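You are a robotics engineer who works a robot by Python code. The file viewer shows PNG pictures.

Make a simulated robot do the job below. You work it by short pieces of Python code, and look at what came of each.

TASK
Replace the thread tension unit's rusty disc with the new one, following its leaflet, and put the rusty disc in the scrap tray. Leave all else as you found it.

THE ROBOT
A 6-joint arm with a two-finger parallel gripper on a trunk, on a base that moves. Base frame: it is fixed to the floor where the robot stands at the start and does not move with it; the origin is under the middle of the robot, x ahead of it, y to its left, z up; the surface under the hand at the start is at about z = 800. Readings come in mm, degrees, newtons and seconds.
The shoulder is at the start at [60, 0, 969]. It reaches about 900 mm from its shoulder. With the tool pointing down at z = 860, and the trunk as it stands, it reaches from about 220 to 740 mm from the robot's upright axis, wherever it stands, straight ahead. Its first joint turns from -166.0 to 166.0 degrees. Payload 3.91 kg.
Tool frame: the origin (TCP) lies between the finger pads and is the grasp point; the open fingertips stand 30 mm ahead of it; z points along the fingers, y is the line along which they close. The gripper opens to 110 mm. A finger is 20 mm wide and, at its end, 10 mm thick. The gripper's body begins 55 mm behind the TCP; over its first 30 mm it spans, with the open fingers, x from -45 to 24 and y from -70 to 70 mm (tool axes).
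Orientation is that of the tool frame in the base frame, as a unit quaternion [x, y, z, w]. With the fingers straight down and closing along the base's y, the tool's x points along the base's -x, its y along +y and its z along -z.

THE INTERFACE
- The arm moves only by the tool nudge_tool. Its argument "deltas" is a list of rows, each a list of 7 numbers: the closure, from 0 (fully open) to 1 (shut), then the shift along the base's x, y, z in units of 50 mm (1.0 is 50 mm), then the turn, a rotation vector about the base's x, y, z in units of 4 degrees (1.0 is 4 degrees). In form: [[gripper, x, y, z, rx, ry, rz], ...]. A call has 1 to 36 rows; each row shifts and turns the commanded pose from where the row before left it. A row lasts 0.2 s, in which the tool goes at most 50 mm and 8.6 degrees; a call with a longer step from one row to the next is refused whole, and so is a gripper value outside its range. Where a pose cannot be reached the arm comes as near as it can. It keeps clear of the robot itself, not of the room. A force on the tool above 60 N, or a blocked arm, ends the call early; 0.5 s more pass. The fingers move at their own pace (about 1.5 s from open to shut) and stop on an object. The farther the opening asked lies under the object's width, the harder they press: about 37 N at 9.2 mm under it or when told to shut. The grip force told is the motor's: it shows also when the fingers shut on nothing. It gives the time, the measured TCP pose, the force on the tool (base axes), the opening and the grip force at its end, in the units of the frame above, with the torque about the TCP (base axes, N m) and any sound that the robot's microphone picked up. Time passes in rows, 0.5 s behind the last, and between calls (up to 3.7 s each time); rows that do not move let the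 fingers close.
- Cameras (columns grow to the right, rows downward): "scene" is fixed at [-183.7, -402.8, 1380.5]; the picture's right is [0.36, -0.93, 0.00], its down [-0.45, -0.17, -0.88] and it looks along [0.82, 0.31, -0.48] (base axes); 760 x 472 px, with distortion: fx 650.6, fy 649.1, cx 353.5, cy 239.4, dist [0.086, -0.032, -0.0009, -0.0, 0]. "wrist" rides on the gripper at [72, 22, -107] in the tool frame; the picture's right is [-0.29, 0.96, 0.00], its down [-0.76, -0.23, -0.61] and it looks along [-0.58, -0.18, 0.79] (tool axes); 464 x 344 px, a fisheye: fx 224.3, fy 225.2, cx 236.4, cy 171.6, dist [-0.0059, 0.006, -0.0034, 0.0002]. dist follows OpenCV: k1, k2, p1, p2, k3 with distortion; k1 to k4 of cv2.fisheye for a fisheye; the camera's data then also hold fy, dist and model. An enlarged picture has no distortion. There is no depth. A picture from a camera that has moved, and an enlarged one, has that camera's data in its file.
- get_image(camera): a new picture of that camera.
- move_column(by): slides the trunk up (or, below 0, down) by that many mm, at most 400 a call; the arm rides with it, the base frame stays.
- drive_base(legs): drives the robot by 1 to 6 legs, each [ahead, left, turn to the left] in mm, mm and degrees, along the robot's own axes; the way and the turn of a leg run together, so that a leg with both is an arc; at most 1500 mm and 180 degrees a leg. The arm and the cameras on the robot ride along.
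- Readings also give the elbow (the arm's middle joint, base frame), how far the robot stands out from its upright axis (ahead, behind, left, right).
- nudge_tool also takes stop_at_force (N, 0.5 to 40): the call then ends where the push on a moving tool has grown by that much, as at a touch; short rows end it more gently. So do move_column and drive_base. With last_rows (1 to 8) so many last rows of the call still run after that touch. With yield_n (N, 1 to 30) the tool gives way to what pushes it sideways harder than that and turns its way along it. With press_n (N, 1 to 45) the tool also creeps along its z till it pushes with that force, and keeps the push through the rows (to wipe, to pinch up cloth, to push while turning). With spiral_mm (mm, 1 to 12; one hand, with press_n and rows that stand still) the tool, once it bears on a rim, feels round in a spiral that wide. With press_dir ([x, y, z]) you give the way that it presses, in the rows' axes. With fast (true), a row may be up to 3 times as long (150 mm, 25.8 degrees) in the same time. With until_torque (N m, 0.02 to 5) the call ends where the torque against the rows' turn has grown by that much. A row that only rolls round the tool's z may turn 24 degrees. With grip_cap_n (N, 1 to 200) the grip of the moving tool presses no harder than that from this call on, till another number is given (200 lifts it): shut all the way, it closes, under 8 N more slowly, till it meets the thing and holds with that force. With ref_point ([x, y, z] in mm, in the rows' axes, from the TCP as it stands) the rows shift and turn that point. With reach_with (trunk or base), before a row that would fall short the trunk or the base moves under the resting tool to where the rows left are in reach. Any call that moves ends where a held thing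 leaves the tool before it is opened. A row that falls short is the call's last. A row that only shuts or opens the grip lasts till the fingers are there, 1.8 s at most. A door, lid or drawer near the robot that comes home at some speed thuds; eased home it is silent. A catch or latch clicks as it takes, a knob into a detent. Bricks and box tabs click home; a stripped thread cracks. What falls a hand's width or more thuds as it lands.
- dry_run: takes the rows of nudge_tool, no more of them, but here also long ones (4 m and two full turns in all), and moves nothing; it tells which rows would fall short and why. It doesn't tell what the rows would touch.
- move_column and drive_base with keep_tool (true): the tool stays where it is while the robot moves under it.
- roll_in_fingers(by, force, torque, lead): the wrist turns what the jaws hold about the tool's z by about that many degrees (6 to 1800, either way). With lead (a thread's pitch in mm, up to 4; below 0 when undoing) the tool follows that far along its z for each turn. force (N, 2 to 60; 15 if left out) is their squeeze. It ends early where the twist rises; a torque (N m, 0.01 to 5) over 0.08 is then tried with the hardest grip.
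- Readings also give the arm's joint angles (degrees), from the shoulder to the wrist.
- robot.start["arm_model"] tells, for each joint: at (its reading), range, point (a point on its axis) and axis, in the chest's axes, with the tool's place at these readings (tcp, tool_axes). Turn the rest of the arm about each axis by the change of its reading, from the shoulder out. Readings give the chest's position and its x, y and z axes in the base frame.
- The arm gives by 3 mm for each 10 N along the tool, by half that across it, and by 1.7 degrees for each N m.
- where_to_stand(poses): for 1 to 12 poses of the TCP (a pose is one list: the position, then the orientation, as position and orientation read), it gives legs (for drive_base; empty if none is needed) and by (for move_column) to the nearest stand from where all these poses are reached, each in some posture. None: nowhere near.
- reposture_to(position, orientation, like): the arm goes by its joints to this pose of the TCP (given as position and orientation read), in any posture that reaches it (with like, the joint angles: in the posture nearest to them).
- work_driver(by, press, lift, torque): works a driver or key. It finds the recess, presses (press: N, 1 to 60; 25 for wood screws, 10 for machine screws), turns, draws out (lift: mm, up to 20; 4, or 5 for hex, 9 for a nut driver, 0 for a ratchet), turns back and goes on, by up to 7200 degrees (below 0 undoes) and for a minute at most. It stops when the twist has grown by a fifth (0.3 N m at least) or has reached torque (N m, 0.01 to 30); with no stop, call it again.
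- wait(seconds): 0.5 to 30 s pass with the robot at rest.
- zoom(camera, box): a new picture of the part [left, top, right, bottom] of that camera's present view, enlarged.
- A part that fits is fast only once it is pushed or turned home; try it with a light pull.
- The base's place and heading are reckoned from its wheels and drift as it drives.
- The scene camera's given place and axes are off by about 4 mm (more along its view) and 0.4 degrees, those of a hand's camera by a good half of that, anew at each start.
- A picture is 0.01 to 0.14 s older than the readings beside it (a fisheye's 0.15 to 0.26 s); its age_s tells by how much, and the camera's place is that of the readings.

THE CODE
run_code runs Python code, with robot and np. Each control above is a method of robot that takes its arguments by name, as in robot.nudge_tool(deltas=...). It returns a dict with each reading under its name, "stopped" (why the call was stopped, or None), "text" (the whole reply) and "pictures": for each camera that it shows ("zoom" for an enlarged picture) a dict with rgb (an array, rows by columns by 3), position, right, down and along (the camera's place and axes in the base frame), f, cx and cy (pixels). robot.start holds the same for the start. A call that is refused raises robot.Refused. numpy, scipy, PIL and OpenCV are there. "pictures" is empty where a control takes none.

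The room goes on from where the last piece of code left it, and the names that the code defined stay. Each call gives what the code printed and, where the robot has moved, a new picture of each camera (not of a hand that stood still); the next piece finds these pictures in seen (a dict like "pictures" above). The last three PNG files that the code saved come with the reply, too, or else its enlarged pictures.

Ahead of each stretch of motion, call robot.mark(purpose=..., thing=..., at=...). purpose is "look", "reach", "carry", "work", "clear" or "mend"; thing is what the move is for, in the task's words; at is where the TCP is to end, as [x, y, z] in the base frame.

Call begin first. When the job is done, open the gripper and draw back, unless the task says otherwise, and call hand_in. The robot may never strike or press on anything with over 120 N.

Request:
begin()

```text
The code runs in /workdir/runs/start0.
time: 0.0
position: [469.7, 28.9, 1126.2]
orientation: [0.0, 1.0, 0.0, 0.0]
wrist_force: [-0.6, 0.0, 0.5]
wrist_torque: [-0.02, -0.01, -0.01]
gripper_width: 110.1
grip_force: 0.1
joint angles: [-4.0, 16.2, 0.0, 67.9, 0.0, 95.9, 4.0]
elbow: [136.0, 5.2, 1326.7]
trunk travel left (down, up): [-409.0, 181.0]
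robot x, y, heading: [-0.5, 1.1, 0.2]
stands out: [515.0, 296.0, 296.0, 296.0]
chest position: [0.3, 1.5, 968.6]
chest axes: [[1.0, 0.0, -0.0005], [0.0, 1.0, -0.0005], [0.0005, 0.0005, 1.0]]
at 0 s; pictures: scene, wrist
```

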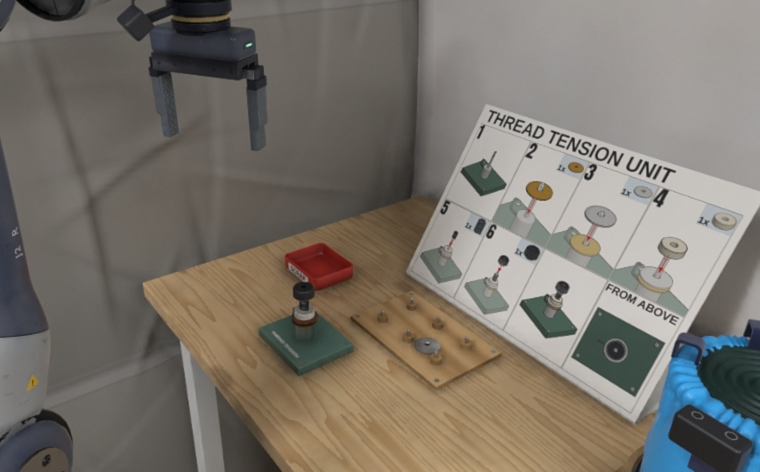

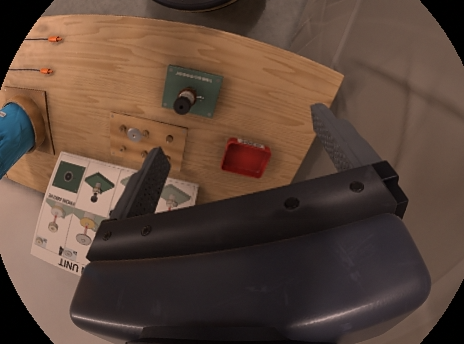

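```python
from PIL import Image
def sv(r,name,key='zoom'):
    Image.fromarray(r['pictures'][key]['rgb']).save(name)
z1=robot.zoom(camera='scene',box=[400,90,760,430]); sv(z1,'a.png')
z2=robot.zoom(camera='scene',box=[250,265,370,375]); sv(z2,'b.png')
z3=robot.zoom(camera='scene',box=[345,280,505,395]); sv(z3,'c.png')
print(z1['text']); print({k:v for k,v in z2['pictures']['zoom'].items() if k!='rgb'}, z2['pictures']['zoom']['rgb'].shape)
print(robot.start.keys()); print(robot.start['arm_model'])
for c in robot.start['pictures']: print({k:v for k,v in robot.start['pictures'][c].items() if k!='rgb'})
```

```text
1.40 times; it has an f, cx and cy of its own
{'position': array([-183.7, -402.8, 1380.5]), 'right': array([ 0.3573, -0.934 ,  0.    ]), 'down': array([-0.4511, -0.1726, -0.8756]), 'along': array([ 0.8178,  0.3129, -0.483 ]), 'f': 2799.7, 'cx': 566.6, 'cy': -110.3, 'age_s': 0.122} (473, 760, 3)
dict_keys(['stopped', 'text', 'time', 'position', 'orientation', 'wrist_force', 'wrist_torque', 'gripper_width', 'grip_force', 'joint angles', 'elbow', 'trunk travel left (down, up)', 'robot x, y, heading', 'stands out', 'chest position', 'chest axes', 'pictures', 'arm_model'])
{'at': [-4.04, 16.2, 0.0, 67.91, -0.01, 95.9, 4.04], 'range': [[-164.0, 164.0], [-84.0, 118.0], [0.0, 0.0], [2.0, 152.0], [-164.0, 164.0], [-115.0, 115.0], [-172.0, 172.0]], 'point': [[59.6, -0.4, -165.4], [59.5, -0.5, 0.2], [89.8, 1.6, 105.1], [131.9, 4.5, 358.2], [241.6, 12.2, 339.4], [468.3, 28.2, 363.0], [468.4, 28.2, 293.0]], 'axis': [[0.0005, 0.0005, -1.0], [-0.0704, 0.9975, 0.0005], [0.0, 0.0, 0.0], [-0.0704, 0.9975, 0.0005], [0.9922, 0.07, 0.1032], [-0.0704, 0.9975, 0.0004], [0.0004, 0.0004, -1.0]], 'slides': [False, False, False, False, False, False, False], 'tcp': [468.4, 28.3, 158.0], 'tool_axes':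 [[-1.0, 0.0, -0.0004], [0.0, 1.0, 0.0004], [0.0004, 0.0004, -1.0]]}
{'position': array([-183.7, -402.8, 1380.5]), 'right': array([ 0.3573, -0.934 ,  0.    ]), 'down': array([-0.4511, -0.1726, -0.8756]), 'along': array([ 0.8178,  0.3129, -0.483 ]), 'f': 650.6, 'cx': 353.5, 'cy': 239.4, 'fy': 649.1, 'dist': array([ 0.086 , -0.032 , -0.0009, -0.    ,  0.    ]), 'model': 'radial', 'age_s': 0.122}
{'position': array([ 398. ,   50.7, 1232.9]), 'right': array([ 0.2901,  0.957 , -0.001 ]), 'down': array([ 0.7605, -0.2299,  0.6073]), 'along': array([ 0.5809, -0.177 , -0.7945]), 'f': 224.3, 'cx': 236.4, 'cy': 171.6, 'fy': 225.2, 'dist': array([-0.0059,  0.006 , -0.0034,  0.0002]), 'model': 'fisheye', 'age_s': 0.224}
at 0 s; pictures: a.png, b.png, c.png
```

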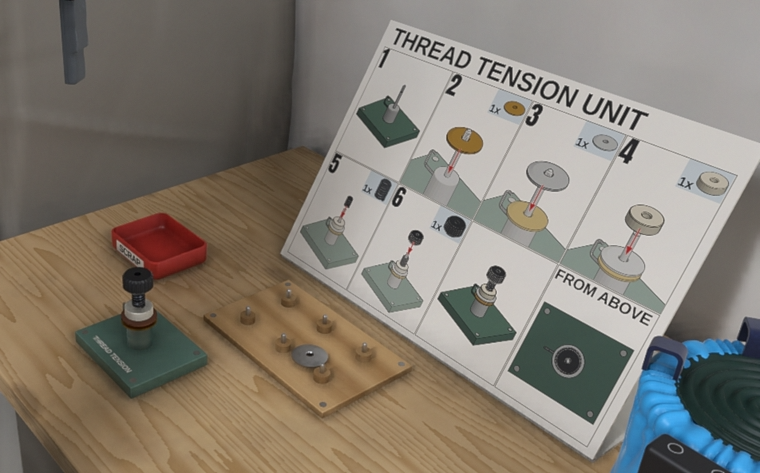

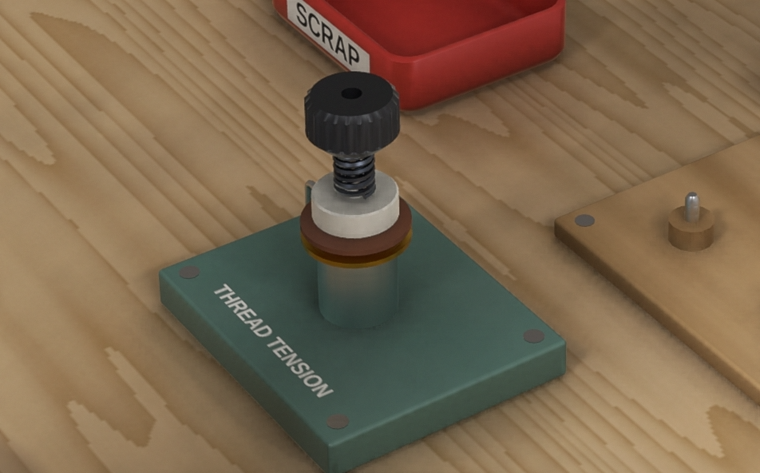

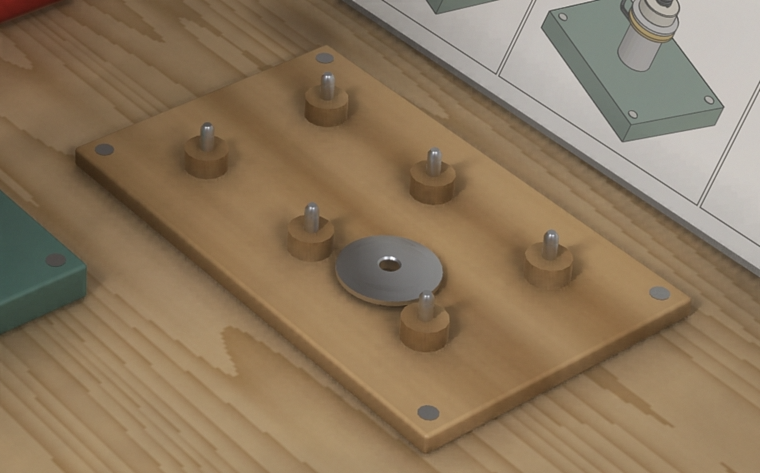

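```python
for n,b in zip('abc',[[455,115,610,240],[560,160,750,320],[410,195,610,350]]):
    z=robot.zoom(camera='scene',box=b); sv(z,n+'.png')
```

```text
at 0 s; pictures: a.png, b.png, c.png
```

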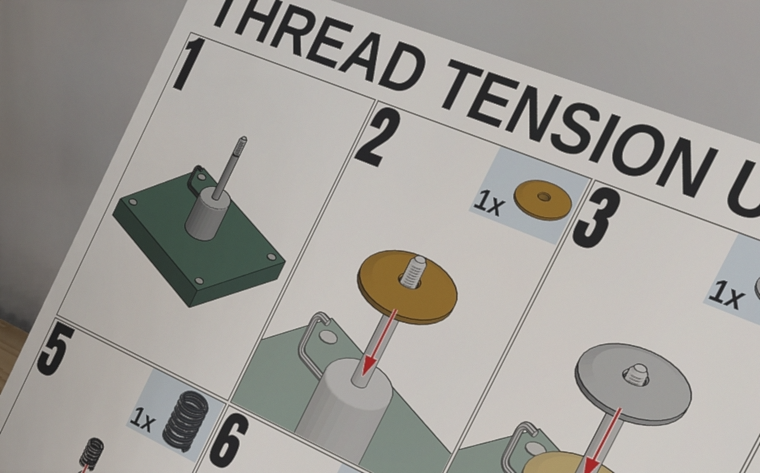

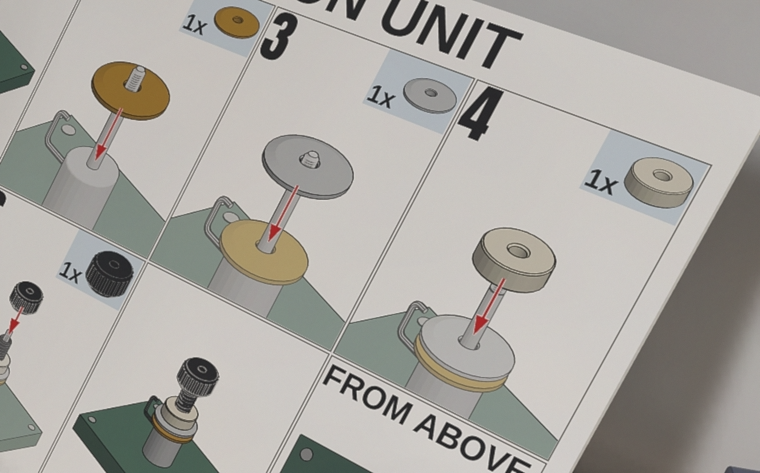

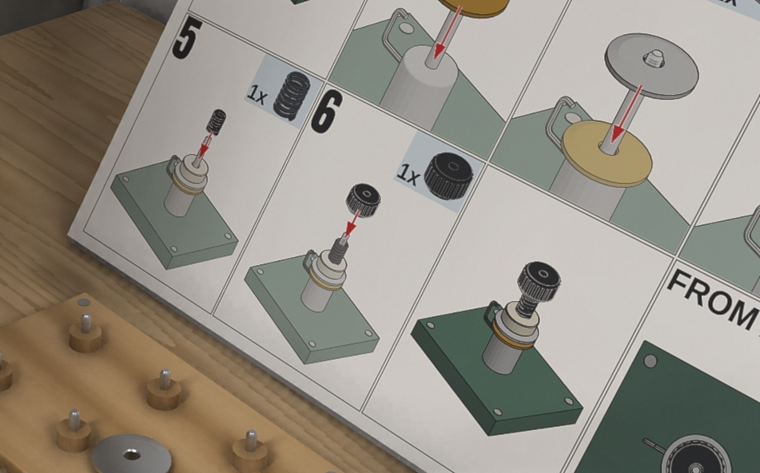

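```python
zu=robot.zoom(camera='scene',box=[270,277,340,347]); sv(zu,'a.png')
zd=robot.zoom(camera='scene',box=[395,322,455,372]); sv(zd,'b.png')
zw=robot.zoom(camera='wrist',box=[100,55,280,185]); sv(zw,'c.png')
print(zu['text'],zd['text'],zw['text'])
```

```text
6.75 times; it has an f, cx and cy of its own 9.47 times; it has an f, cx and cy of its own 2.07 times; it has an f, cx and cy of its own
at 0 s; pictures: a.png, b.png, c.png
```

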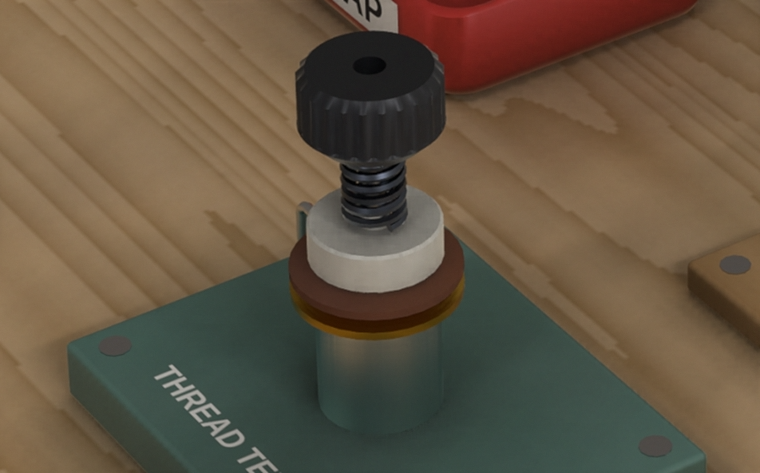

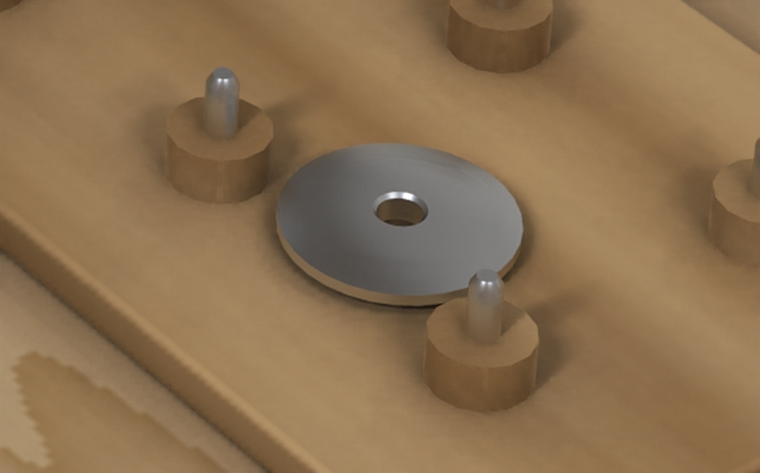

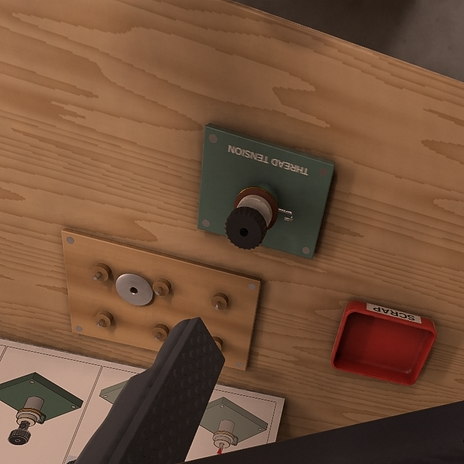

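```python
w1=robot.zoom(camera='wrist',box=[155,60,230,125]); sv(w1,'a.png')
w2=robot.zoom(camera='wrist',box=[100,105,195,175]); sv(w2,'b.png')
w3=robot.zoom(camera='wrist',box=[210,125,285,190]); sv(w3,'c.png')
for w in (w1,w2,w3): print({k:v for k,v in w['pictures']['zoom'].items() if k!='rgb'}, w['pictures']['zoom']['rgb'].shape)
```

```text
{'position': array([ 398. ,   50.7, 1232.9]), 'right': array([ 0.2901,  0.957 , -0.001 ]), 'down': array([ 0.7605, -0.2299,  0.6073]), 'along': array([ 0.5809, -0.177 , -0.7945]), 'f': 1195.6, 'cx': 498.7, 'cy': 697.9, 'age_s': 0.224} (464, 464, 3)
{'position': array([ 398. ,   50.7, 1232.9]), 'right': array([ 0.2901,  0.957 , -0.001 ]), 'down': array([ 0.7605, -0.2299,  0.6073]), 'along': array([ 0.5809, -0.177 , -0.7945]), 'f': 864.5, 'cx': 625.0, 'cy': 376.4, 'age_s': 0.224} (464, 464, 3)
{'position': array([ 398. ,   50.7, 1232.9]), 'right': array([ 0.2901,  0.957 , -0.001 ]), 'down': array([ 0.7605, -0.2299,  0.6073]), 'along': array([ 0.5809, -0.177 , -0.7945]), 'f': 1349.6, 'cx': 161.8, 'cy': 319.5, 'age_s': 0.224} (464, 464, 3)
at 0 s; pictures: a.png, b.png, c.png
```

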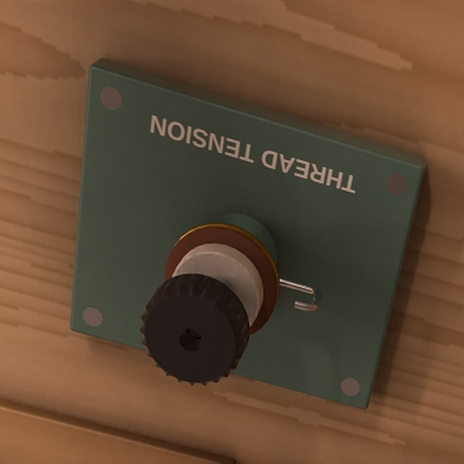

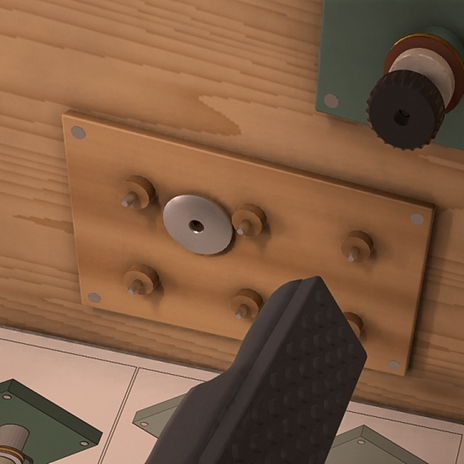

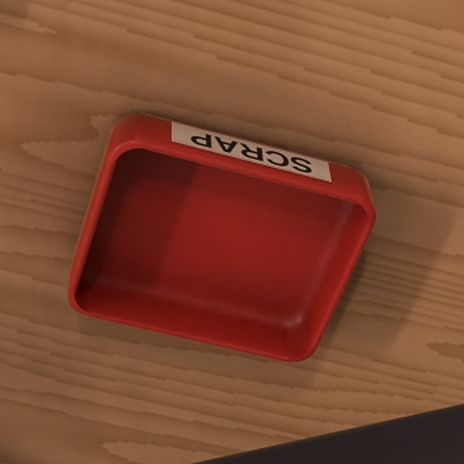

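```python
import cv2
np.set_printoptions(precision=2,suppress=True,linewidth=150)
def Z(r): return r['pictures']['zoom']
def ray(c,u,v):
    if 'model' in c:
        K=np.array([[c['f'],0,c['cx']],[0,c['fy'],c['cy']],[0,0,1]])
        p=np.array([[[u,v]]],float)
        x,y=(cv2.fisheye.undistortPoints(p,K,np.array(c['dist'])) if c['model']=='fisheye' else cv2.undistortPoints(p,K,np.array(c['dist'])))[0,0]
    else: x=(u-c['cx'])/c['f']; y=(v-c['cy'])/c['f']
    d=x*c['right']+y*c['down']+c['along']
    return np.array(c['position'],float),d/np.linalg.norm(d)
def tri(*obs):
    A=np.zeros((3,3));b=np.zeros(3);R=[ray(*o) for o in obs]
    for p,d in R:
        M=np.eye(3)-np.outer(d,d);A+=M;b+=M@p
    X=np.linalg.solve(A,b)
    return X,[round(float(np.linalg.norm(np.cross(X-p,d))),2) for p,d in R]
def onz(c,u,v,z):
    p,d=ray(c,u,v); return p+d*(z-p[2])/d[2]
def proj(c,X):
    X=np.atleast_2d(X)-c['position']
    P=np.stack([X@c['right'],X@c['down'],X@c['along']],1)
    if 'model' in c:
        K=np.array([[c['f'],0,c['cx']],[0,c['fy'],c['cy']],[0,0,1]])
        if c['model']=='fisheye': return cv2.fisheye.projectPoints(P[None],np.zeros(3),np.zeros(3),K,np.array(c['dist']))[0][0]
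        return cv2.projectPoints(P,np.zeros(3),np.zeros(3),K,np.array(c['dist']))[0][:,0]
    return np.stack([c['cx']+c['f']*P[:,0]/P[:,2],c['cy']+c['f']*P[:,1]/P[:,2]],1)
pts={
'ub_screw near +y':((Z(z2),189,272),(Z(w1),397,184)),
'ub near -y':((Z(z2),337,422),(Z(w1),110.5,98)),
'ub far -y':((Z(z2),533,336),(Z(w1),92.5,317)),
'nut top':((Z(z2),351.5,93),(Z(w1),190,339)),
'b near +y':((Z(z3),104,150),(Z(w2),417,218.5)),
'b near -y':((Z(z3),428,412.5),(Z(w2),78,132.5)),
'b far -y':((Z(z3),659.5,293),(Z(w2),94.5,298)),
'b far +y':((Z(z3),324.5,58),(Z(w2),394,366)),
'disc':((Z(z3),390,263.5),(Z(w2),196,226)),
'peg n+y':((Z(z3),207.5,124),(Z(w2),352,258)),
'peg n0':((Z(z3),312,204),(Z(w2),241,233)),
'peg n-y':((Z(z3),426.5,293),(Z(w2),125,204)),
'peg f0':((Z(z3),434.5,150),(Z(w2),239,316)),
'peg f-y':((Z(z3),551.5,232),(Z(w2),131,292)),
}
for k,o in pts.items(): print(k,*tri(*o))
```

```text
ub_screw near +y [488.12 -11.34 810.62] [2.37, 2.37]
ub near -y [436.73 -90.64 809.45] [2.66, 2.66]
ub far -y [ 499.44 -131.54  809.08] [2.17, 2.17]
nut top [493.49 -71.61 893.22] [1.49, 1.49]
b near +y [ 573.32 -121.33  803.  ] [1.78, 1.78]
b near -y [ 478.49 -268.63  800.95] [1.86, 1.86]
b far -y [ 567.03 -326.78  799.96] [1.52, 1.52]
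b far +y [ 662.21 -179.11  802.01] [1.54, 1.54]
disc [ 541.35 -238.1   806.37] [1.37, 1.37]
peg n+y [ 578.16 -158.86  820.41] [1.08, 1.08]
peg n0 [ 547.09 -208.07  819.9 ] [1.66, 1.66]
peg n-y [ 514.99 -257.31  819.  ] [1.69, 1.69]
peg f0 [ 594.02 -239.22  819.03] [1.17, 1.17]
peg f-y [ 562.48 -288.58  818.57] [1.28, 1.28]
at 0 s; pictures: none, as the robot has not moved
```

```python
from scipy.spatial.transform import Rotation as Rot
from scipy.optimize import least_squares
from scipy import ndimage as ndi
LM={'u0':tri(*pts['ub_screw near +y'])[0],'u1':tri(*pts['ub near -y'])[0],'u2':tri(*pts['ub far -y'])[0],
    'b0':tri(*pts['b near +y'])[0],'b1':tri(*pts['b near -y'])[0],'b2':tri(*pts['b far -y'])[0],'b3':tri(*pts['b far +y'])[0]}
LM['u3']=LM['u0']+LM['u2']-LM['u1']
def zoom_at(cam,X,half,full=None):
    if full is None: full=robot.get_image(camera=cam)['pictures'][cam]
    u,v=proj(full,X)[0]; H,W=full['rgb'].shape[:2]
    if not(0<u<W and 0<v<H): return None
    b=[int(max(0,u-half)),int(max(0,v-half)),int(min(W,u+half)),int(min(H,v+half))]
    return Z(robot.zoom(camera=cam,box=b))
def blob(c,X,rad=3.5,search=9):
    # rectify to the horizontal plane, find a disc
    s=0.1; n=int((search+rad+3)/s)
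    g=np.arange(-n,n+1)*s; gx,gy=np.meshgrid(g,g)
    P=np.stack([X[0]+gx.ravel(),X[1]+gy.ravel(),np.full(gx.size,X[2])],1)
    uv=proj(c,P).reshape(*gx.shape,2).astype(np.float32)
    im=cv2.remap(c['rgb'],uv[...,0],uv[...,1],cv2.INTER_LINEAR,borderMode=cv2.BORDER_REPLICATE)
    return im,g
def sheet(ims,cols=4,size=190):
    ims=[cv2.resize(i,(size,size)) for i in ims]
    while len(ims)%cols: ims.append(np.zeros_like(ims[0]))
    return np.vstack([np.hstack(ims[i:i+cols]) for i in range(0,len(ims),cols)])
def find_screw(c,k,X):
    im,g=blob(c,X); f=cv2.GaussianBlur(im.astype(np.float32),(0,0),1.5)
    S=f.sum(2)+10
    ch=(f[...,0]-f[...,1])/S if k[0]=='u' else (f[...,2]-f[...,0])/S
    yy,xx=np.mgrid[-50:51,-50:51]; rr=np.hypot(xx,yy)
    T=(rr<=34).astype(np.float32); 
    m=cv2.matchTemplate(ch,T,cv2.TM_CCOEFF_NORMED,mask=(rr<50).astype(np.float32)); m[~np.isfinite(m)]=-1
    j,i=np.unravel_index(m.argmax(),m.shape); sc=m.max(); cx,cy=i+50.,j+50.
    for it in range(2):
        E=[]
        for a in np.linspace(0,2*np.pi,48,endpoint=False):
            r=np.arange(22,48,0.25); pr=np.stack([ndi.map_coordinates(f[...,q],[cy+r*np.sin(a),cx+r*np.cos(a)],order=1) for q in range(3)],1)
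            a0=pr[:12].mean(0); a1=pr[-12:].mean(0); t=(pr-a0)@(a1-a0)/(((a1-a0)**2).sum()+1e-6)
            re=r[0]+0.25*np.clip(1-t,0,1).sum(); E.append([cx+re*np.cos(a),cy+re*np.sin(a)])
        E=np.array(E); s=least_squares(lambda p:np.hypot(*(E-p[:2]).T)-p[2],[cx,cy,35],loss='soft_l1'); cx,cy,R=s.x
    rms=np.sqrt(np.mean(s.fun**2))
    P=np.array([X[0]+g[0]+cx*0.1,X[1]+g[0]+cy*0.1,X[2]])
    v=im.copy(); cv2.circle(v,(int(cx),int(cy)),int(R),(255,255,0),1); cv2.putText(v,k,(5,30),0,1,(255,255,255),2)
    return P,sc,R*0.1,rms*0.1,v
OBS=[]
def collect(cam,tag,keys=None):
    r=robot.get_image(camera=cam); full=r['pictures'][cam]; ims=[]
    for k in (keys or sorted(LM)):
        c=zoom_at(cam,LM[k],28 if cam=='wrist' else 35,full)
        if c is None: continue
        P,sc,R,rms,v=find_screw(c,k,LM[k]); ims.append(v)
        ok=sc>0.75 and rms<0.2
        print(cam,k,P,round(float(sc),2),round(R,2),round(rms,2),ok)
        if ok:
            Rc=np.stack([c['right'],c['down'],c['along']],1); d=np.linalg.solve(Rc,P-c['position'])
            OBS.append(dict(cam=cam,tag=tag,k=k,p=np.array(c['position']),R=Rc,d=d/np.linalg.norm(d)))
    return sheet(ims)
Image.fromarray(collect('scene','s')).save('a.png')
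Image.fromarray(collect('wrist','w0')).save('b.png')
print(robot.get_image(camera='wrist').keys())
# keep finger pictures at this pose
F0s=Z(robot.zoom(camera='scene',box=[140,60,280,160])); 
F0w=[Z(robot.zoom(camera='wrist',box=[115,130,195,210])),Z(robot.zoom(camera='wrist',box=[290,85,370,165]))]
Image.fromarray(np.hstack([F0s['rgb'][:464],F0w[0]['rgb'],F0w[1]['rgb']])).save('c.png')
```

```text
scene b0 [ 571.65 -120.64  803.  ] 0.94 3.63 0.06 True
scene b1 [ 476.31 -267.79  800.95] 0.95 3.62 0.05 True
scene b2 [ 564.97 -326.09  799.96] 0.94 3.62 0.05 True
scene b3 [ 659.97 -178.73  802.01] 0.94 3.64 0.07 True
scene u0 [486.1  -10.   810.62] 0.94 3.58 0.06 True
scene u1 [434.55 -89.15 809.45] 0.95 3.62 0.07 True
scene u2 [ 497.19 -130.64  809.08] 0.95 3.66 0.07 True
scene u3 [561.93 -61.44 810.24] 0.39 3.26 0.54 False
wrist b0 [ 574.96 -122.88  803.  ] 0.94 3.45 0.04 True
wrist b1 [ 479.71 -270.54  800.95] 0.93 3.57 0.06 True
wrist b2 [ 567.91 -328.6   799.96] 0.93 3.6 0.07 True
wrist b3 [ 663.24 -180.38  802.01] 0.94 3.48 0.03 True
wrist u0 [489.94 -13.38 810.62] 0.95 3.47 0.03 True
wrist u1 [438.5  -92.74 809.45] 0.94 3.48 0.06 True
wrist u2 [ 500.79 -133.45  809.08] 0.94 3.46 0.05 True
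wrist u3 [551.99 -54.02 810.24] 0.94 3.46 0.05 True
dict_keys(['stopped', 'text', 'taken', 'pictures'])
at 0 s; pictures: a.png, b.png, c.png
```

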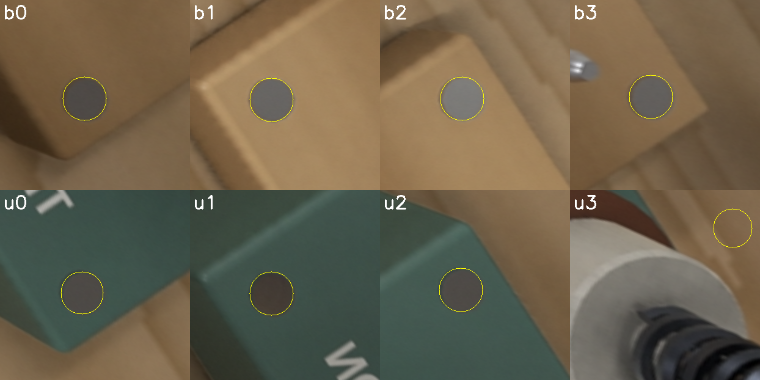

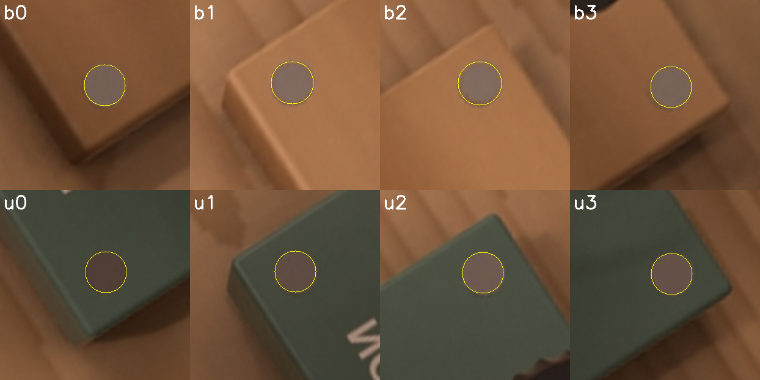

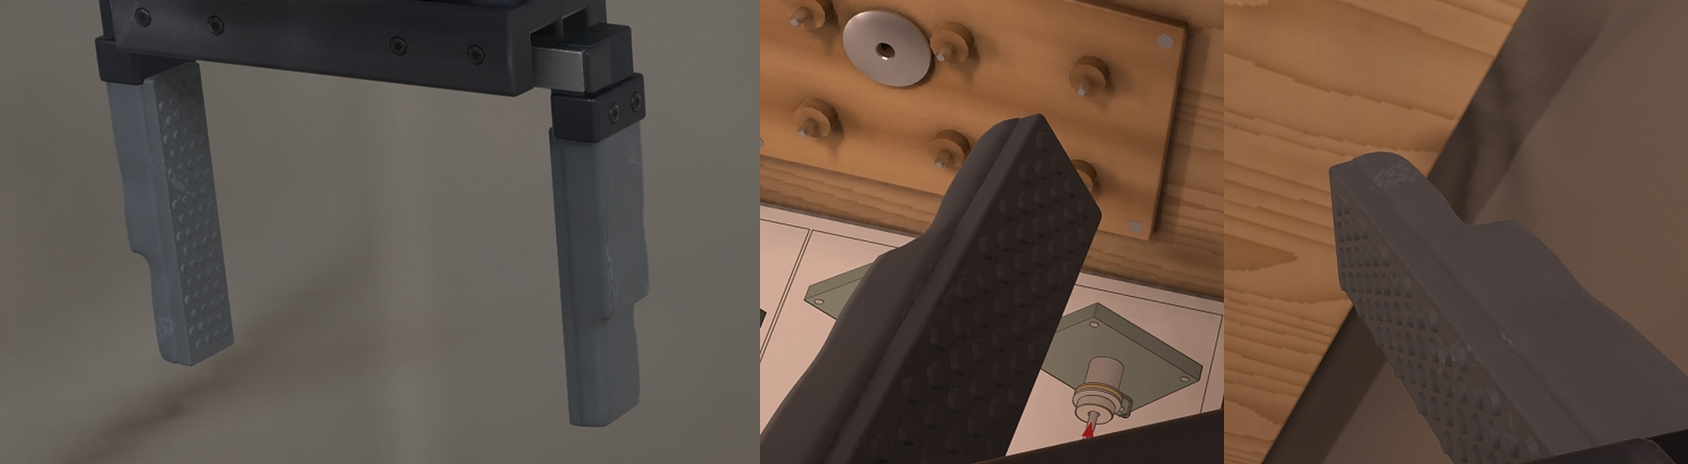

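```python
LAST=dict(robot.start); GRIP=[0.0]
R0=Rot.from_quat([0,1,0,0])
def Ry(yaw): return Rot.from_euler('z',yaw,degrees=True)*R0
def clo(w): return float(np.clip(1-w/110.,0,1))
def show(r):
    R=Rot.from_quat(r['orientation']); e=(R*R0.inv()).as_euler('zyx',degrees=True)
    print('t',r['time'],'pos',r['position'],'ypr',e,'F',r['wrist_force'],'T',r['wrist_torque'],'w',r['gripper_width'],'gf',r['grip_force'],'stop',r['stopped'],{k:v for k,v in r.items() if k not in robot.start})
def upd(r):
    LAST.clear(); LAST.update(r); show(r); return r
def rows_to(wps,yaw=None,w=None,speed=150.,p0=None,Rs=None,blend=15.,wspan=(0,1),yspan=(0,1),nmin=2):
    p0=np.array(LAST['position'] if p0 is None else p0,float)
    Rs=Rot.from_quat(LAST['orientation']) if Rs is None else Rs
    W=[p0]+[np.array(q,float) for q in wps]
    path=[W[0]]
    for i in range(1,len(W)-1):
        a,b,c=W[i-1],W[i],W[i+1]; la,lc=np.linalg.norm(b-a),np.linalg.norm(c-b)
        s=b+(a-b)*min(blend/la,0.5); e=b+(c-b)*min(blend/lc,0.5)
        for t in np.linspace(0,1,9): path.append((1-t)**2*s+2*t*(1-t)*b+t*t*e)
    path.append(W[-1]); path=np.array(path)
    L=np.r_[0,np.cumsum(np.linalg.norm(np.diff(path,axis=0),axis=1)+1e-9)]
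    rv=np.zeros(3) if yaw is None else (Ry(yaw)*Rs.inv()).as_rotvec(degrees=True)
    n=int(max(nmin,np.ceil(L[-1]/(speed*0.2)*1.5),np.ceil(np.linalg.norm(rv)/8.0*1.55/(yspan[1]-yspan[0])))); n=min(n,34)
    t=np.linspace(0,1,n+1); s=3*t*t-2*t**3
    P=np.stack([np.interp(s*L[-1],L,path[:,i]) for i in range(3)],1)
    sy=np.clip((s-yspan[0])/(yspan[1]-yspan[0]),0,1)
    g0=GRIP[0]; g1=g0 if w is None else clo(w)
    rows=[]
    for i in range(n):
        g=g1 if t[i+1]>wspan[0] else g0
        rows.append([g,*((P[i+1]-P[i])/50),*(rv*(sy[i+1]-sy[i])/4)])
    return [[float(x) for x in r] for r in rows]
def run(rows,**kw):
    r=robot.nudge_tool(deltas=rows,**kw); GRIP[0]=rows[-1][0]; return upd(r)
def go(wps,yaw=None,w=None,speed=150.,nk={},**kw): return run(rows_to(wps,yaw,w,speed,**kw),**nk)
YAW=57.
robot.mark(purpose='reach',thing='nut of the thread tension unit',at=[493,-72,910])
r=go([[486,-42,1025]],yaw=38,w=56)
print(r['text'])
Image.fromarray(collect('wrist','w1')).save('a.png')
```

```text
t 2.7 pos [484.7, -42.5, 1026.1] ypr [38.07  0.   -0.  ] F [-0.2, -0.4, 0.0] T [0.0, 0.03, -0.01] w 56.2 gf 0.0 stop None {"joints allow a turn about the tool's z of": [210.0, -120.0]}
time: 2.7
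position: [484.7, -42.5, 1026.1]
orientation: [-0.326, 0.945, 0.0, 0.0]
wrist_force: [-0.2, -0.4, 0.0]
wrist_torque: [0.0, 0.03, -0.01]
gripper_width: 56.2
grip_force: 0.0
joint angles: [5.8, 20.8, 0.0, 79.3, 0.0, 79.8, -43.8]
elbow: [162.7, -9.2, 1318.4]
joints allow a turn about the tool's z of: [210.0, -120.0]
trunk travel left (down, up): [-409.0, 181.0]
robot x, y, heading: [-0.5, 1.1, 0.2]
stands out: [539.0, 296.0, 296.0, 296.0]
chest position: [0.3, 1.3, 968.6]
chest axes: [[1.0, 0.0, -0.0005], [0.0, 1.0, -0.0004], [0.0005, 0.0004, 1.0]]
wrist b0 [ 573.75 -121.84  803.  ] 0.95 3.49 0.04 True
wrist b1 [ 478.5  -269.52  800.95] 0.94 3.6 0.05 True
wrist b2 [ 567.03 -327.46  799.96] 0.94 3.64 0.07 True
wrist b3 [ 662.26 -179.18  802.01] 0.95 3.48 0.04 True
wrist u0 [488.47 -12.82 810.62] 0.96 3.49 0.04 True
wrist u1 [437.2  -91.74 809.45] 0.95 3.5 0.04 True
wrist u2 [ 499.61 -132.45  809.08] 0.95 3.48 0.04 True
wrist u3 [550.77 -53.22 810.24] 0.96 3.48 0.03 True
at 3 s; pictures: scene, wrist, a.png
```

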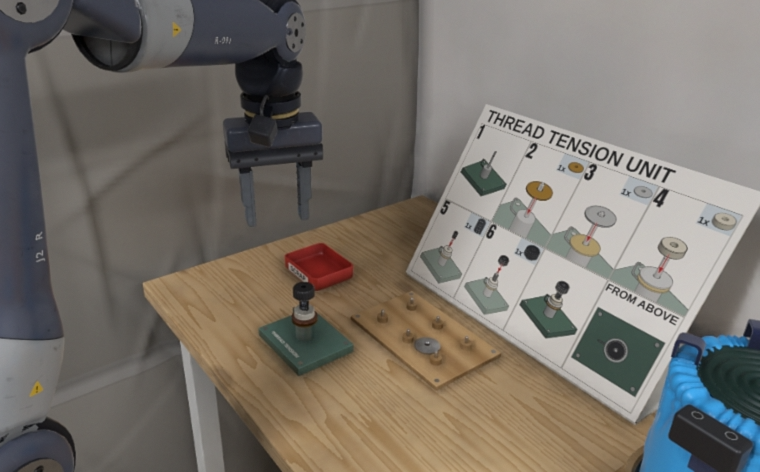

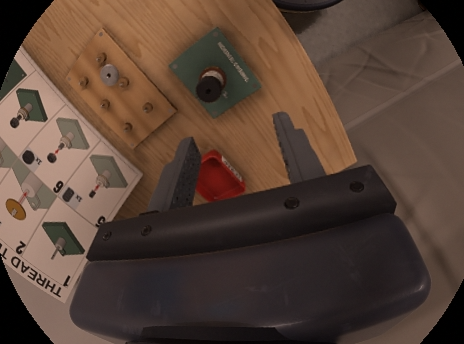

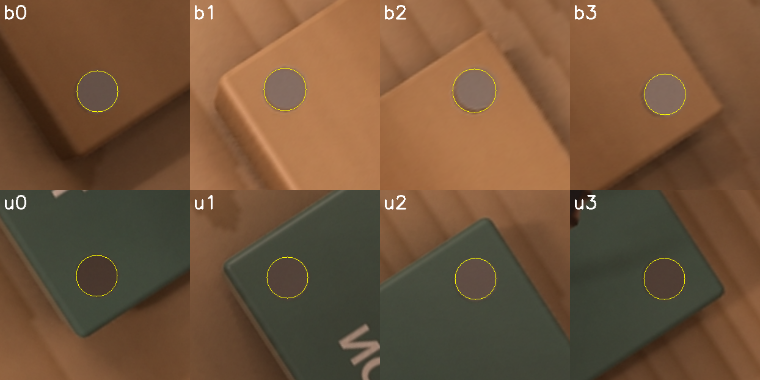

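```python
POSES={'w0':dict(robot.start),'w1':dict(LAST)}
W1u=zoom_at('wrist',[493,-72,870],35); W1b=zoom_at('wrist',[570,-222,810],50); W1d=zoom_at('wrist',[541,-238,806],28)
F1s=zoom_at('scene',np.array(LAST['position'])-[0,0,20],45)
r=go([[493,-72,940]],yaw=YAW)
POSES['w2']=dict(LAST)
Image.fromarray(collect('wrist','w2')).save('a.png')
W2u=zoom_at('wrist',[493,-72,890],70); Image.fromarray(W2u['rgb']).save('b.png')
F2s=zoom_at('scene',[493,-72,895],45); Image.fromarray(F2s['rgb']).save('c.png')
```

```text
t 4.2 pos [492.5, -70.5, 938.5] ypr [56.97  0.1  -0.05] F [0.3, -0.3, -0.5] T [0.01, 0.0, 0.0] w 56.2 gf 0.1 stop None {"joints allow a turn about the tool's z of": [230.0, -100.0]}
wrist b0 [ 574.08 -120.94  803.  ] 0.96 3.5 0.03 True
wrist b2 [ 568.66 -325.9   799.96] 0.92 3.65 0.1 True
wrist b3 [ 662.25 -177.39  802.01] 0.95 3.44 0.04 True
wrist u0 [482.68 -22.11 810.62] 0.44 3.46 0.51 False
wrist u1 [437.91 -91.92 809.45] 0.96 3.5 0.04 True
wrist u2 [ 500.43 -131.95  809.08] 0.96 3.49 0.04 True
wrist u3 [550.79 -52.93 810.24] 0.73 3.47 0.23 False
at 4 s; pictures: scene, wrist, a.png, b.png, c.png
```

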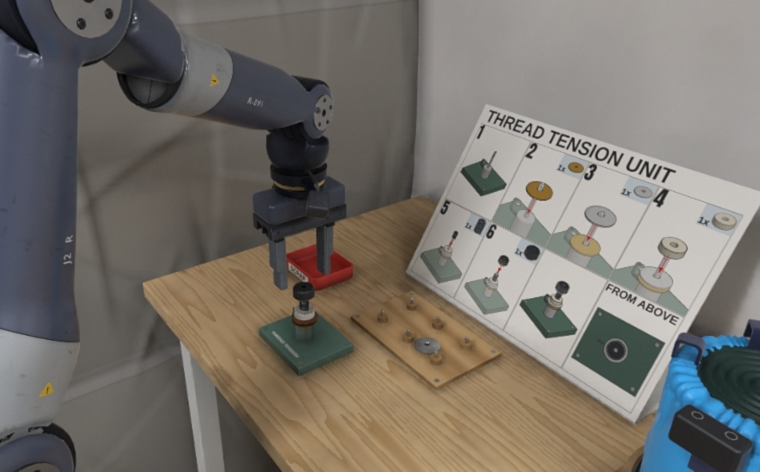

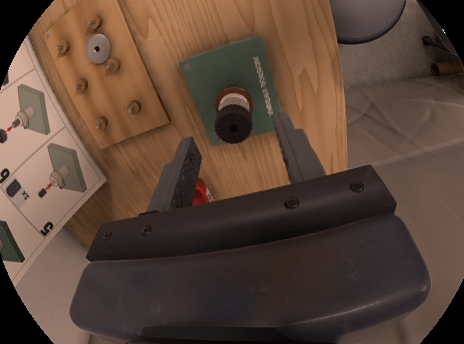

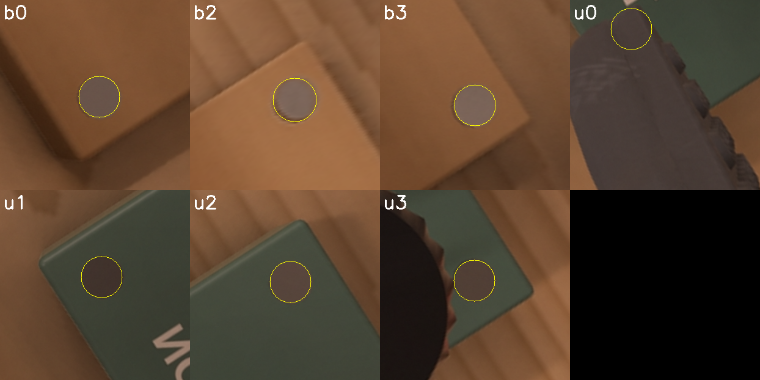

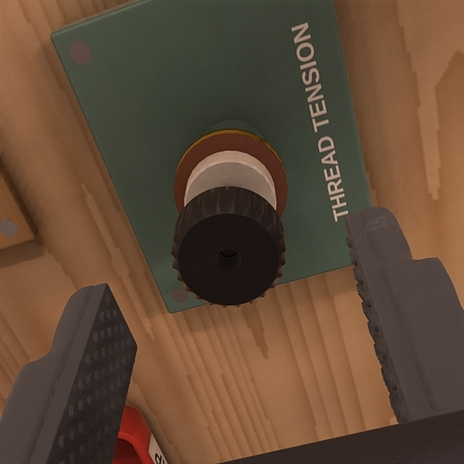

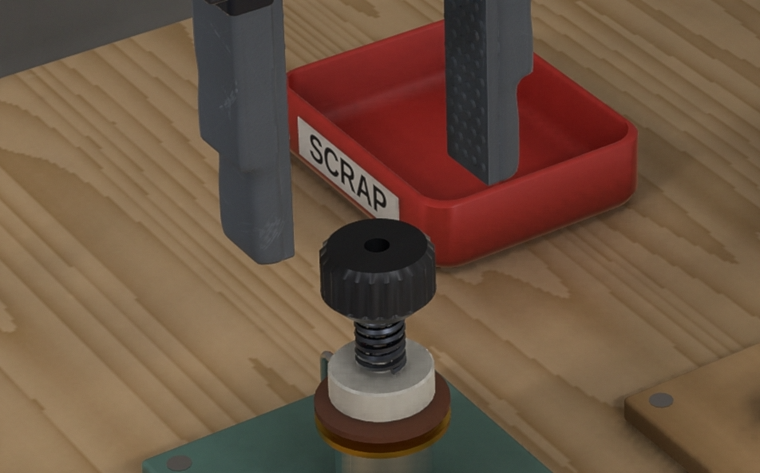

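```python
def TP(r): return np.array(r['position'],float),Rot.from_quat(r['orientation']).as_matrix()
p,R=TP(LAST)
FA=zoom_at('wrist',p+R@[0,-28,30],26); FB=zoom_at('wrist',p+R@[0,28,30],26)
FC=zoom_at('scene',p+R@[0,0,30],28)
def grid(im,step=50,sc=1):
    im=cv2.resize(im,None,fx=sc,fy=sc,interpolation=cv2.INTER_CUBIC); return im
def gam(im,g=0.6): return (255*(im/255.)**g).astype(np.uint8)
Image.fromarray(gam(np.hstack([FA['rgb'],FB['rgb']]))).save('a.png')
Image.fromarray(gam(FC['rgb'])).save('b.png')
Image.fromarray(gam(F1s['rgb'])).save('c.png')
for t,c in (('w0',Z(w1)),('w1',W1u),('w2',W2u)):
    p,R=TP(POSES[t]); print(POSES[t]['orientation'],R.T@(c['position']-p), (R.T@np.stack([c['right'],c['down'],c['along']],1)).T.ravel()*100)
```

```text
[0.0, 1.0, 0.0, 0.0] [  71.7   21.8 -106.7] [-29.01  95.7    0.1  -76.05 -22.99 -60.73 -58.09 -17.7   79.45]
[-0.326, 0.945, 0.0, 0.0] [  71.81   21.18 -105.2 ] [-29.07  95.68  -0.03 -76.01 -23.1  -60.74 -58.12 -17.64  79.44]
[-0.477, 0.879, 0.0, -0.001] [  72.95   21.03 -106.35] [-28.92  95.72  -0.04 -76.05 -23.01 -60.72 -58.12 -17.53  79.46]
at 4 s; pictures: a.png, b.png, c.png
```

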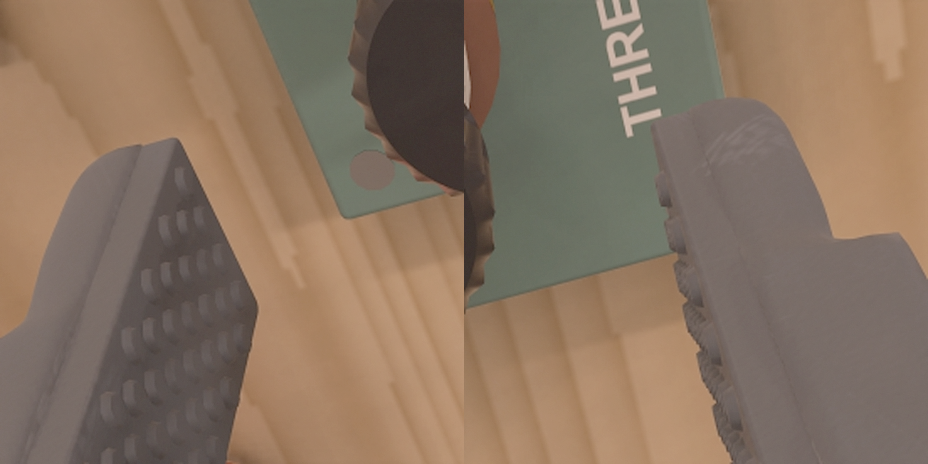

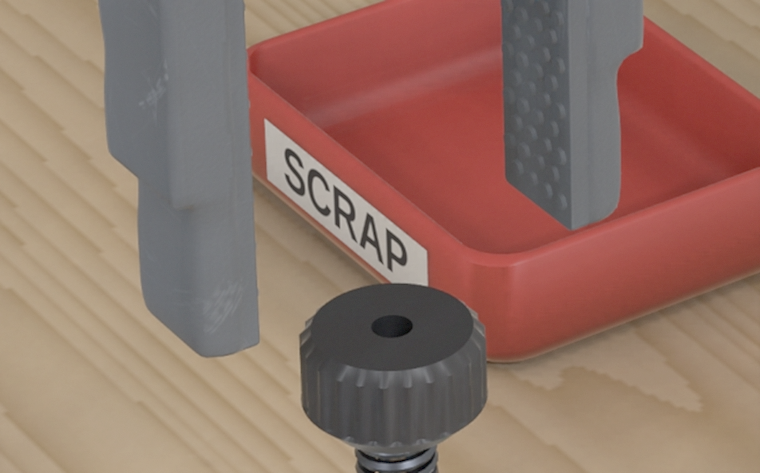

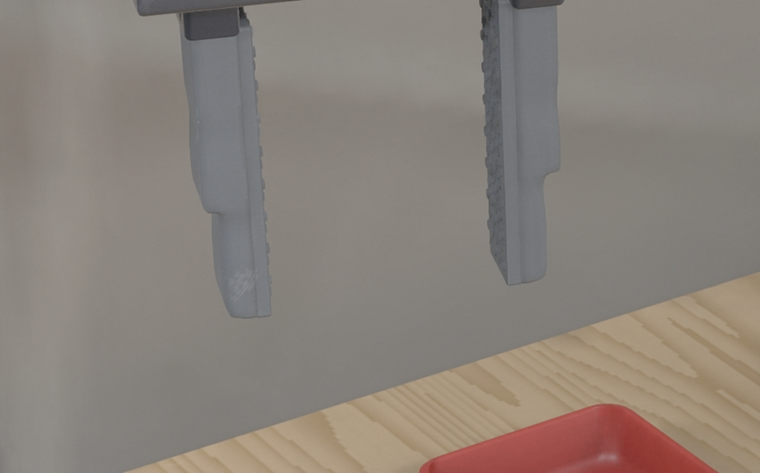

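```python
def orth(M):
    U,_,V=np.linalg.svd(M); return U@V
def CR(c): return np.stack([c['right'],c['down'],c['along']],1)
C_T=np.array([72.1,21.6,-106.5]); RC_T=orth(np.array([[-.2900,.9570,0],[-.7604,-.2303,-.6073],[-.5811,-.1762,.7945]]).T)
def hand(c):
    R=orth(CR(c))@RC_T.T; return np.array(c['position'])-R@C_T,R
HP={'w0':hand(Z(w1)),'w1':hand(W1u),'w2':hand(W2u)}
for k,(p,R) in HP.items(): print(k,p,(Rot.from_matrix(R)*R0.inv()).as_euler('zyx',degrees=True))
def cdir(c,u,v):
    d=np.array([(u-c['cx'])/c['f'],(v-c['cy'])/c['f'],1]); return d/np.linalg.norm(d)
# finger corners: cam, tag, sx, sy, width, dir
FO=[('wrist','w0',1,-1,110,cdir(F0w[0],280,113)),('wrist','w0',-1,-1,110,cdir(F0w[0],342.5,215)),
    ('wrist','w0',1,1,110,cdir(F0w[1],104.5,166)),('wrist','w0',-1,1,110,cdir(F0w[1],114,288)),
    ('wrist','w2',1,-1,56.1,cdir(FA,178,136)),('wrist','w2',-1,-1,56.1,cdir(FA,259,307)),('wrist','w2',1,1,56.1,cdir(FB,650-464,123)),
    ('scene','w0',1,1,110,cdir(F0s,191,366)),('scene','w0',-1,1,110,cdir(F0s,233.5,344)),('scene','w0',1,-1,110,cdir(F0s,569.5,424.5)),
    ('scene','w1',1,1,56.1,cdir(F1s,272,316)),('scene','w1',1,-1,56.1,cdir(F1s,508,286)),('scene','w1',-1,-1,56.1,cdir(F1s,490,251)),
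    ('scene','w2',1,1,56.1,cdir(FC,260,344)),('scene','w2',1,-1,56.1,cdir(FC,572,232)),('scene','w2',-1,-1,56.1,cdir(FC,505.5,180))]
SC=robot.start['pictures']['scene']; SP=np.array(SC['position']); SR=CR(SC)
def rv(v): return Rot.from_rotvec(v,degrees=True).as_matrix()
KEYS=sorted(LM)
def BA(sig_pose=0.2):
    tags=sorted(HP)
    def unpack(x):
        return dict(wt=x[0:3],wr=x[3:6],st=x[6:9],sr=x[9:12],fg=x[12:15],L=dict(zip(KEYS,x[15:39].reshape(8,3))),dp=dict(zip(tags,x[39:].reshape(-1,6))))
    def res(x,verbose=False):
        q=unpack(x); out=[]
        Rs=SR@rv(q['sr']); ps=SP+q['st']; Rw=RC_T@rv(q['wr']); pw=C_T+q['wt']
        H={t:(HP[t][0]+q['dp'][t][:3],rv(q['dp'][t][3:])@HP[t][1]) for t in tags}
        def e(p,R,X,d):
            v=np.linalg.solve(R,X-p); return np.cross(v,d)
        for o in OBS:
            if o['cam']=='scene': r=e(ps,Rs,q['L'][o['k']],o['d'])
            else:
                p,R=H[o['tag']]; r=e(p+R@pw,R@Rw,q['L'][o['k']],o['d'])
            out+=list(r/0.12)
            if verbose and np.linalg.norm(r)>0.2: print(o['tag'],o['k'],r)
        for cam,t,sx,sy,w,d in FO:
            X=np.array([sx*q['fg'][0],sy*(w/2+q['fg'][1]),q['fg'][2]])
            if cam=='wrist': r=e(pw,Rw,X,d); out+=list(r/0.2)
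            else: p,R=H[t]; r=e(ps,Rs,p+R@X,d); out+=list(r/0.3)
            if verbose and np.linalg.norm(r)>0.25: print(cam,t,sx,sy,r)
        out+=list(q['wt']/2.5)+list(q['wr']/0.3)+list(q['st']/5)+list(q['sr']/0.4)+list((q['fg']-[10,0.3,30])/[1,0.7,0.3])
        for g in 'ub':
            z=np.array([q['L'][g+str(i)][2] for i in range(4)]); out+=list((z-z.mean())/0.05)
        for t in tags: out+=list(q['dp'][t][:3]/sig_pose)+list(q['dp'][t][3:]/0.04)
        return np.array(out)
    x0=np.r_[np.zeros(12),10,0,30,np.concatenate([LM[k] for k in KEYS]),np.zeros(6*len(tags))]
    s=least_squares(res,x0,loss='soft_l1',f_scale=2); res(s.x,True)
    sd=np.sqrt(np.diag(np.linalg.inv(s.jac.T@s.jac)))
    print('cost',s.cost,len(s.fun)); q=unpack(s.x); print(q); print('sd',sd[:21])
    return q
CAL=BA()
def fix(c):
    c=dict(c)
    if np.allclose(c['position'],SP,atol=1): R=SR@rv(CAL['sr']); p=SP+CAL['st']
    else:
        hp,hR=hand(c); c['hand']=(hp,hR); R=hR@RC_T@rv(CAL['wr']); p=hp+hR@(C_T+CAL['wt'])
    c['position']=p; c['right'],c['down'],c['along']=R.T; return c
print(tri((fix(FC),392,326),(fix(W2u),230.5,262),(fix(Z(w1)),190,339)))
```

```text
w0 [ 470.07   28.99 1126.4 ] [-0.01  0.01 -0.05]
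w1 [ 485.2   -42.66 1024.81] [38.03 -0.    0.02]
w2 [492.43 -71.45 938.34] [57.02  0.13 -0.04]
w2 b3 [0.12 0.13 0.1 ]
w2 u1 [ 0.11 -0.19 -0.13]
wrist w0 -1 1 [-0.56 -0.08  0.19]
scene w0 -1 1 [-0.22 -0.45 -0.13]
scene w1 1 1 [0.15 0.22 0.03]
scene w2 1 1 [-0.17  0.72 -0.07]
scene w2 1 -1 [-0.39  0.54 -0.05]
scene w2 -1 -1 [-0.42  0.54 -0.05]
cost 49.49614113851423 173
{'wt': array([ 0.54,  1.94, -3.95]), 'wr': array([ 0.07, -0.21, -0.02]), 'st': array([ 8.2 ,  1.42, -5.22]), 'sr': array([ 0.19, -0.06, -0.45]), 'fg': array([ 9.88,  1.08, 30.03]), 'L': {'b0': array([ 572.41, -121.81,  807.39]), 'b1': array([ 476.83, -268.08,  807.39]), 'b2': array([ 564.25, -325.03,  807.38]), 'b3': array([ 659.84, -178.8 ,  807.37]), 'u0': array([487.86, -12.56, 813.53]), 'u1': array([436.21, -91.7 , 813.53]), 'u2': array([ 498.41, -132.29,  813.54]), 'u3': array([549.96, -53.21, 813.53])}, 'dp': {'w0': array([-0.46,  0.26, -0.07,  0.01,  0.04,  0.04]), 'w1': array([ 0.67, -0.11, -0.16,  0.05,  0.01,  0.03]), 'w2': array([-0.05, -0.11,  0.28, -0.02, -0.05, -0.25])}}
sd [0.29 0.24 0.47 0.06 0.08 0.08 1.43 1.56 1.06 0.06 0.1  0.06 0.1  0.12 0.3  0.38 0.3  0.6  0.46 0.46 0.6 ]
(array([493.24, -72.34, 895.53]), [0.22, 0.48, 0.41])
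at 4 s; pictures: none, as the robot has not moved
```

```python
import inspect
def BA(sig_pose=0.4,sig_rot=(0.08,0.08,0.2),verbose=True):
    tags=sorted(HP)
    def unpack(x):
        return dict(wt=x[0:3],wr=x[3:6],st=x[6:9],sr=x[9:12],fg=x[12:15],L=dict(zip(KEYS,x[15:39].reshape(8,3))),dp=dict(zip(tags,x[39:].reshape(-1,6))))
    def res(x,verbose=False):
        q=unpack(x); out=[]
        Rs=SR@rv(q['sr']); ps=SP+q['st']; Rw=RC_T@rv(q['wr']); pw=C_T+q['wt']
        H={t:(HP[t][0]+q['dp'][t][:3],rv(q['dp'][t][3:])@HP[t][1]) for t in tags}
        def e(p,R,X,d):
            v=np.linalg.solve(R,X-p); return np.cross(v,d)
        for o in OBS:
            if o['cam']=='scene': r=e(ps,Rs,q['L'][o['k']],o['d'])
            else:
                p,R=H[o['tag']]; r=e(p+R@pw,R@Rw,q['L'][o['k']],o['d'])
            out+=list(r/0.08)
            if verbose and np.linalg.norm(r)>0.15: print(o['tag'],o['k'],r)
        for cam,t,sx,sy,w,d in FO:
            X=np.array([sx*q['fg'][0],sy*(w/2+q['fg'][1]),q['fg'][2]])
            if cam=='wrist': r=e(pw,Rw,X,d); out+=list(r/0.15)
            else: p,R=H[t]; r=e(ps,Rs,p+R@X,d); out+=list(r/0.25)
            if verbose and np.linalg.norm(r)>0.25: print(cam,t,sx,sy,r)
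        out+=list(q['wt']/2.5)+list(q['wr']/0.3)+list(q['st']/5)+list(q['sr']/0.4)+list((q['fg']-[10,0.5,30])/[1,0.7,0.3])
        for g in 'ub':
            z=np.array([q['L'][g+str(i)][2] for i in range(4)]); out+=list((z-z.mean())/0.05)
        for t in tags: out+=list(q['dp'][t][:3]/sig_pose)+list(q['dp'][t][3:]/np.array(sig_rot))
        return np.array(out)
    x0=np.r_[np.zeros(12),10,0,30,np.concatenate([LM[k] for k in KEYS]),np.zeros(6*len(tags))]
    s=least_squares(res,x0,loss='soft_l1',f_scale=2); res(s.x,verbose)
    sd=np.sqrt(np.diag(np.linalg.inv(s.jac.T@s.jac)))
    print('cost',s.cost,len(s.fun)); q=unpack(s.x); print(q); print('sd',sd[:21])
    return q
CAL=BA()
print(tri((fix(FC),392,326),(fix(W2u),230.5,262),(fix(Z(w1)),190,339)))
print('centre of screws',np.mean([CAL['L']['u%d'%i] for i in range(4)],0))
W2n=zoom_at('wrist',[493,-72,875],36); Image.fromarray(gam(cv2.resize(W2n['rgb'],None,fx=2,fy=2,interpolation=cv2.INTER_CUBIC))).save('a.png')
S2n=zoom_at('scene',[493,-72,868],26); Image.fromarray(gam(cv2.resize(S2n['rgb'],None,fx=2,fy=2,interpolation=cv2.INTER_CUBIC))).save('b.png')
W2d=zoom_at('wrist',[541,-238,808],26); Image.fromarray(gam(cv2.resize(W2d['rgb'],None,fx=2,fy=2,interpolation=cv2.INTER_CUBIC))).save('c.png')
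```

```text
w2 u1 [ 0.06 -0.11 -0.08]
wrist w0 -1 1 [-0.51 -0.09  0.17]
scene w0 -1 1 [-0.21 -0.32 -0.11]
scene w2 1 1 [-0.18  0.84 -0.08]
scene w2 1 -1 [-0.38  0.68 -0.05]
scene w2 -1 -1 [-0.43  0.66 -0.05]
cost 41.39337636419337 173
{'wt': array([ 0.64,  1.96, -3.7 ]), 'wr': array([-0.  , -0.19, -0.07]), 'st': array([ 8.21,  1.84, -5.68]), 'sr': array([ 0.22, -0.04, -0.48]), 'fg': array([ 9.87,  1.03, 30.02]), 'L': {'b0': array([ 572.75, -121.79,  807.39]), 'b1': array([ 477.22, -268.02,  807.39]), 'b2': array([ 564.63, -325.  ,  807.37]), 'b3': array([ 660.3 , -178.79,  807.36]), 'u0': array([488.14, -12.6 , 813.5 ]), 'u1': array([436.52, -91.7 , 813.49]), 'u2': array([ 498.73, -132.26,  813.51]), 'u3': array([550.24, -53.21, 813.5 ])}, 'dp': {'w0': array([-0.71,  0.26, -0.15,  0.03,  0.02,  0.03]), 'w1': array([ 0.93, -0.19, -0.16,  0.05,  0.07,  0.  ]), 'w2': array([-0.12, -0.07,  0.38, -0.04, -0.14, -0.33])}}
sd [0.28 0.26 0.48 0.08 0.09 0.07 1.86 1.86 1.13 0.05 0.13 0.07 0.08 0.12 0.3  0.52 0.42 0.69 0.64 0.63 0.69]
(array([493.41, -72.37, 895.57]), [0.23, 0.62, 0.59])
centre of screws [493.41 -72.44 813.5 ]
at 4 s; pictures: a.png, b.png, c.png
```

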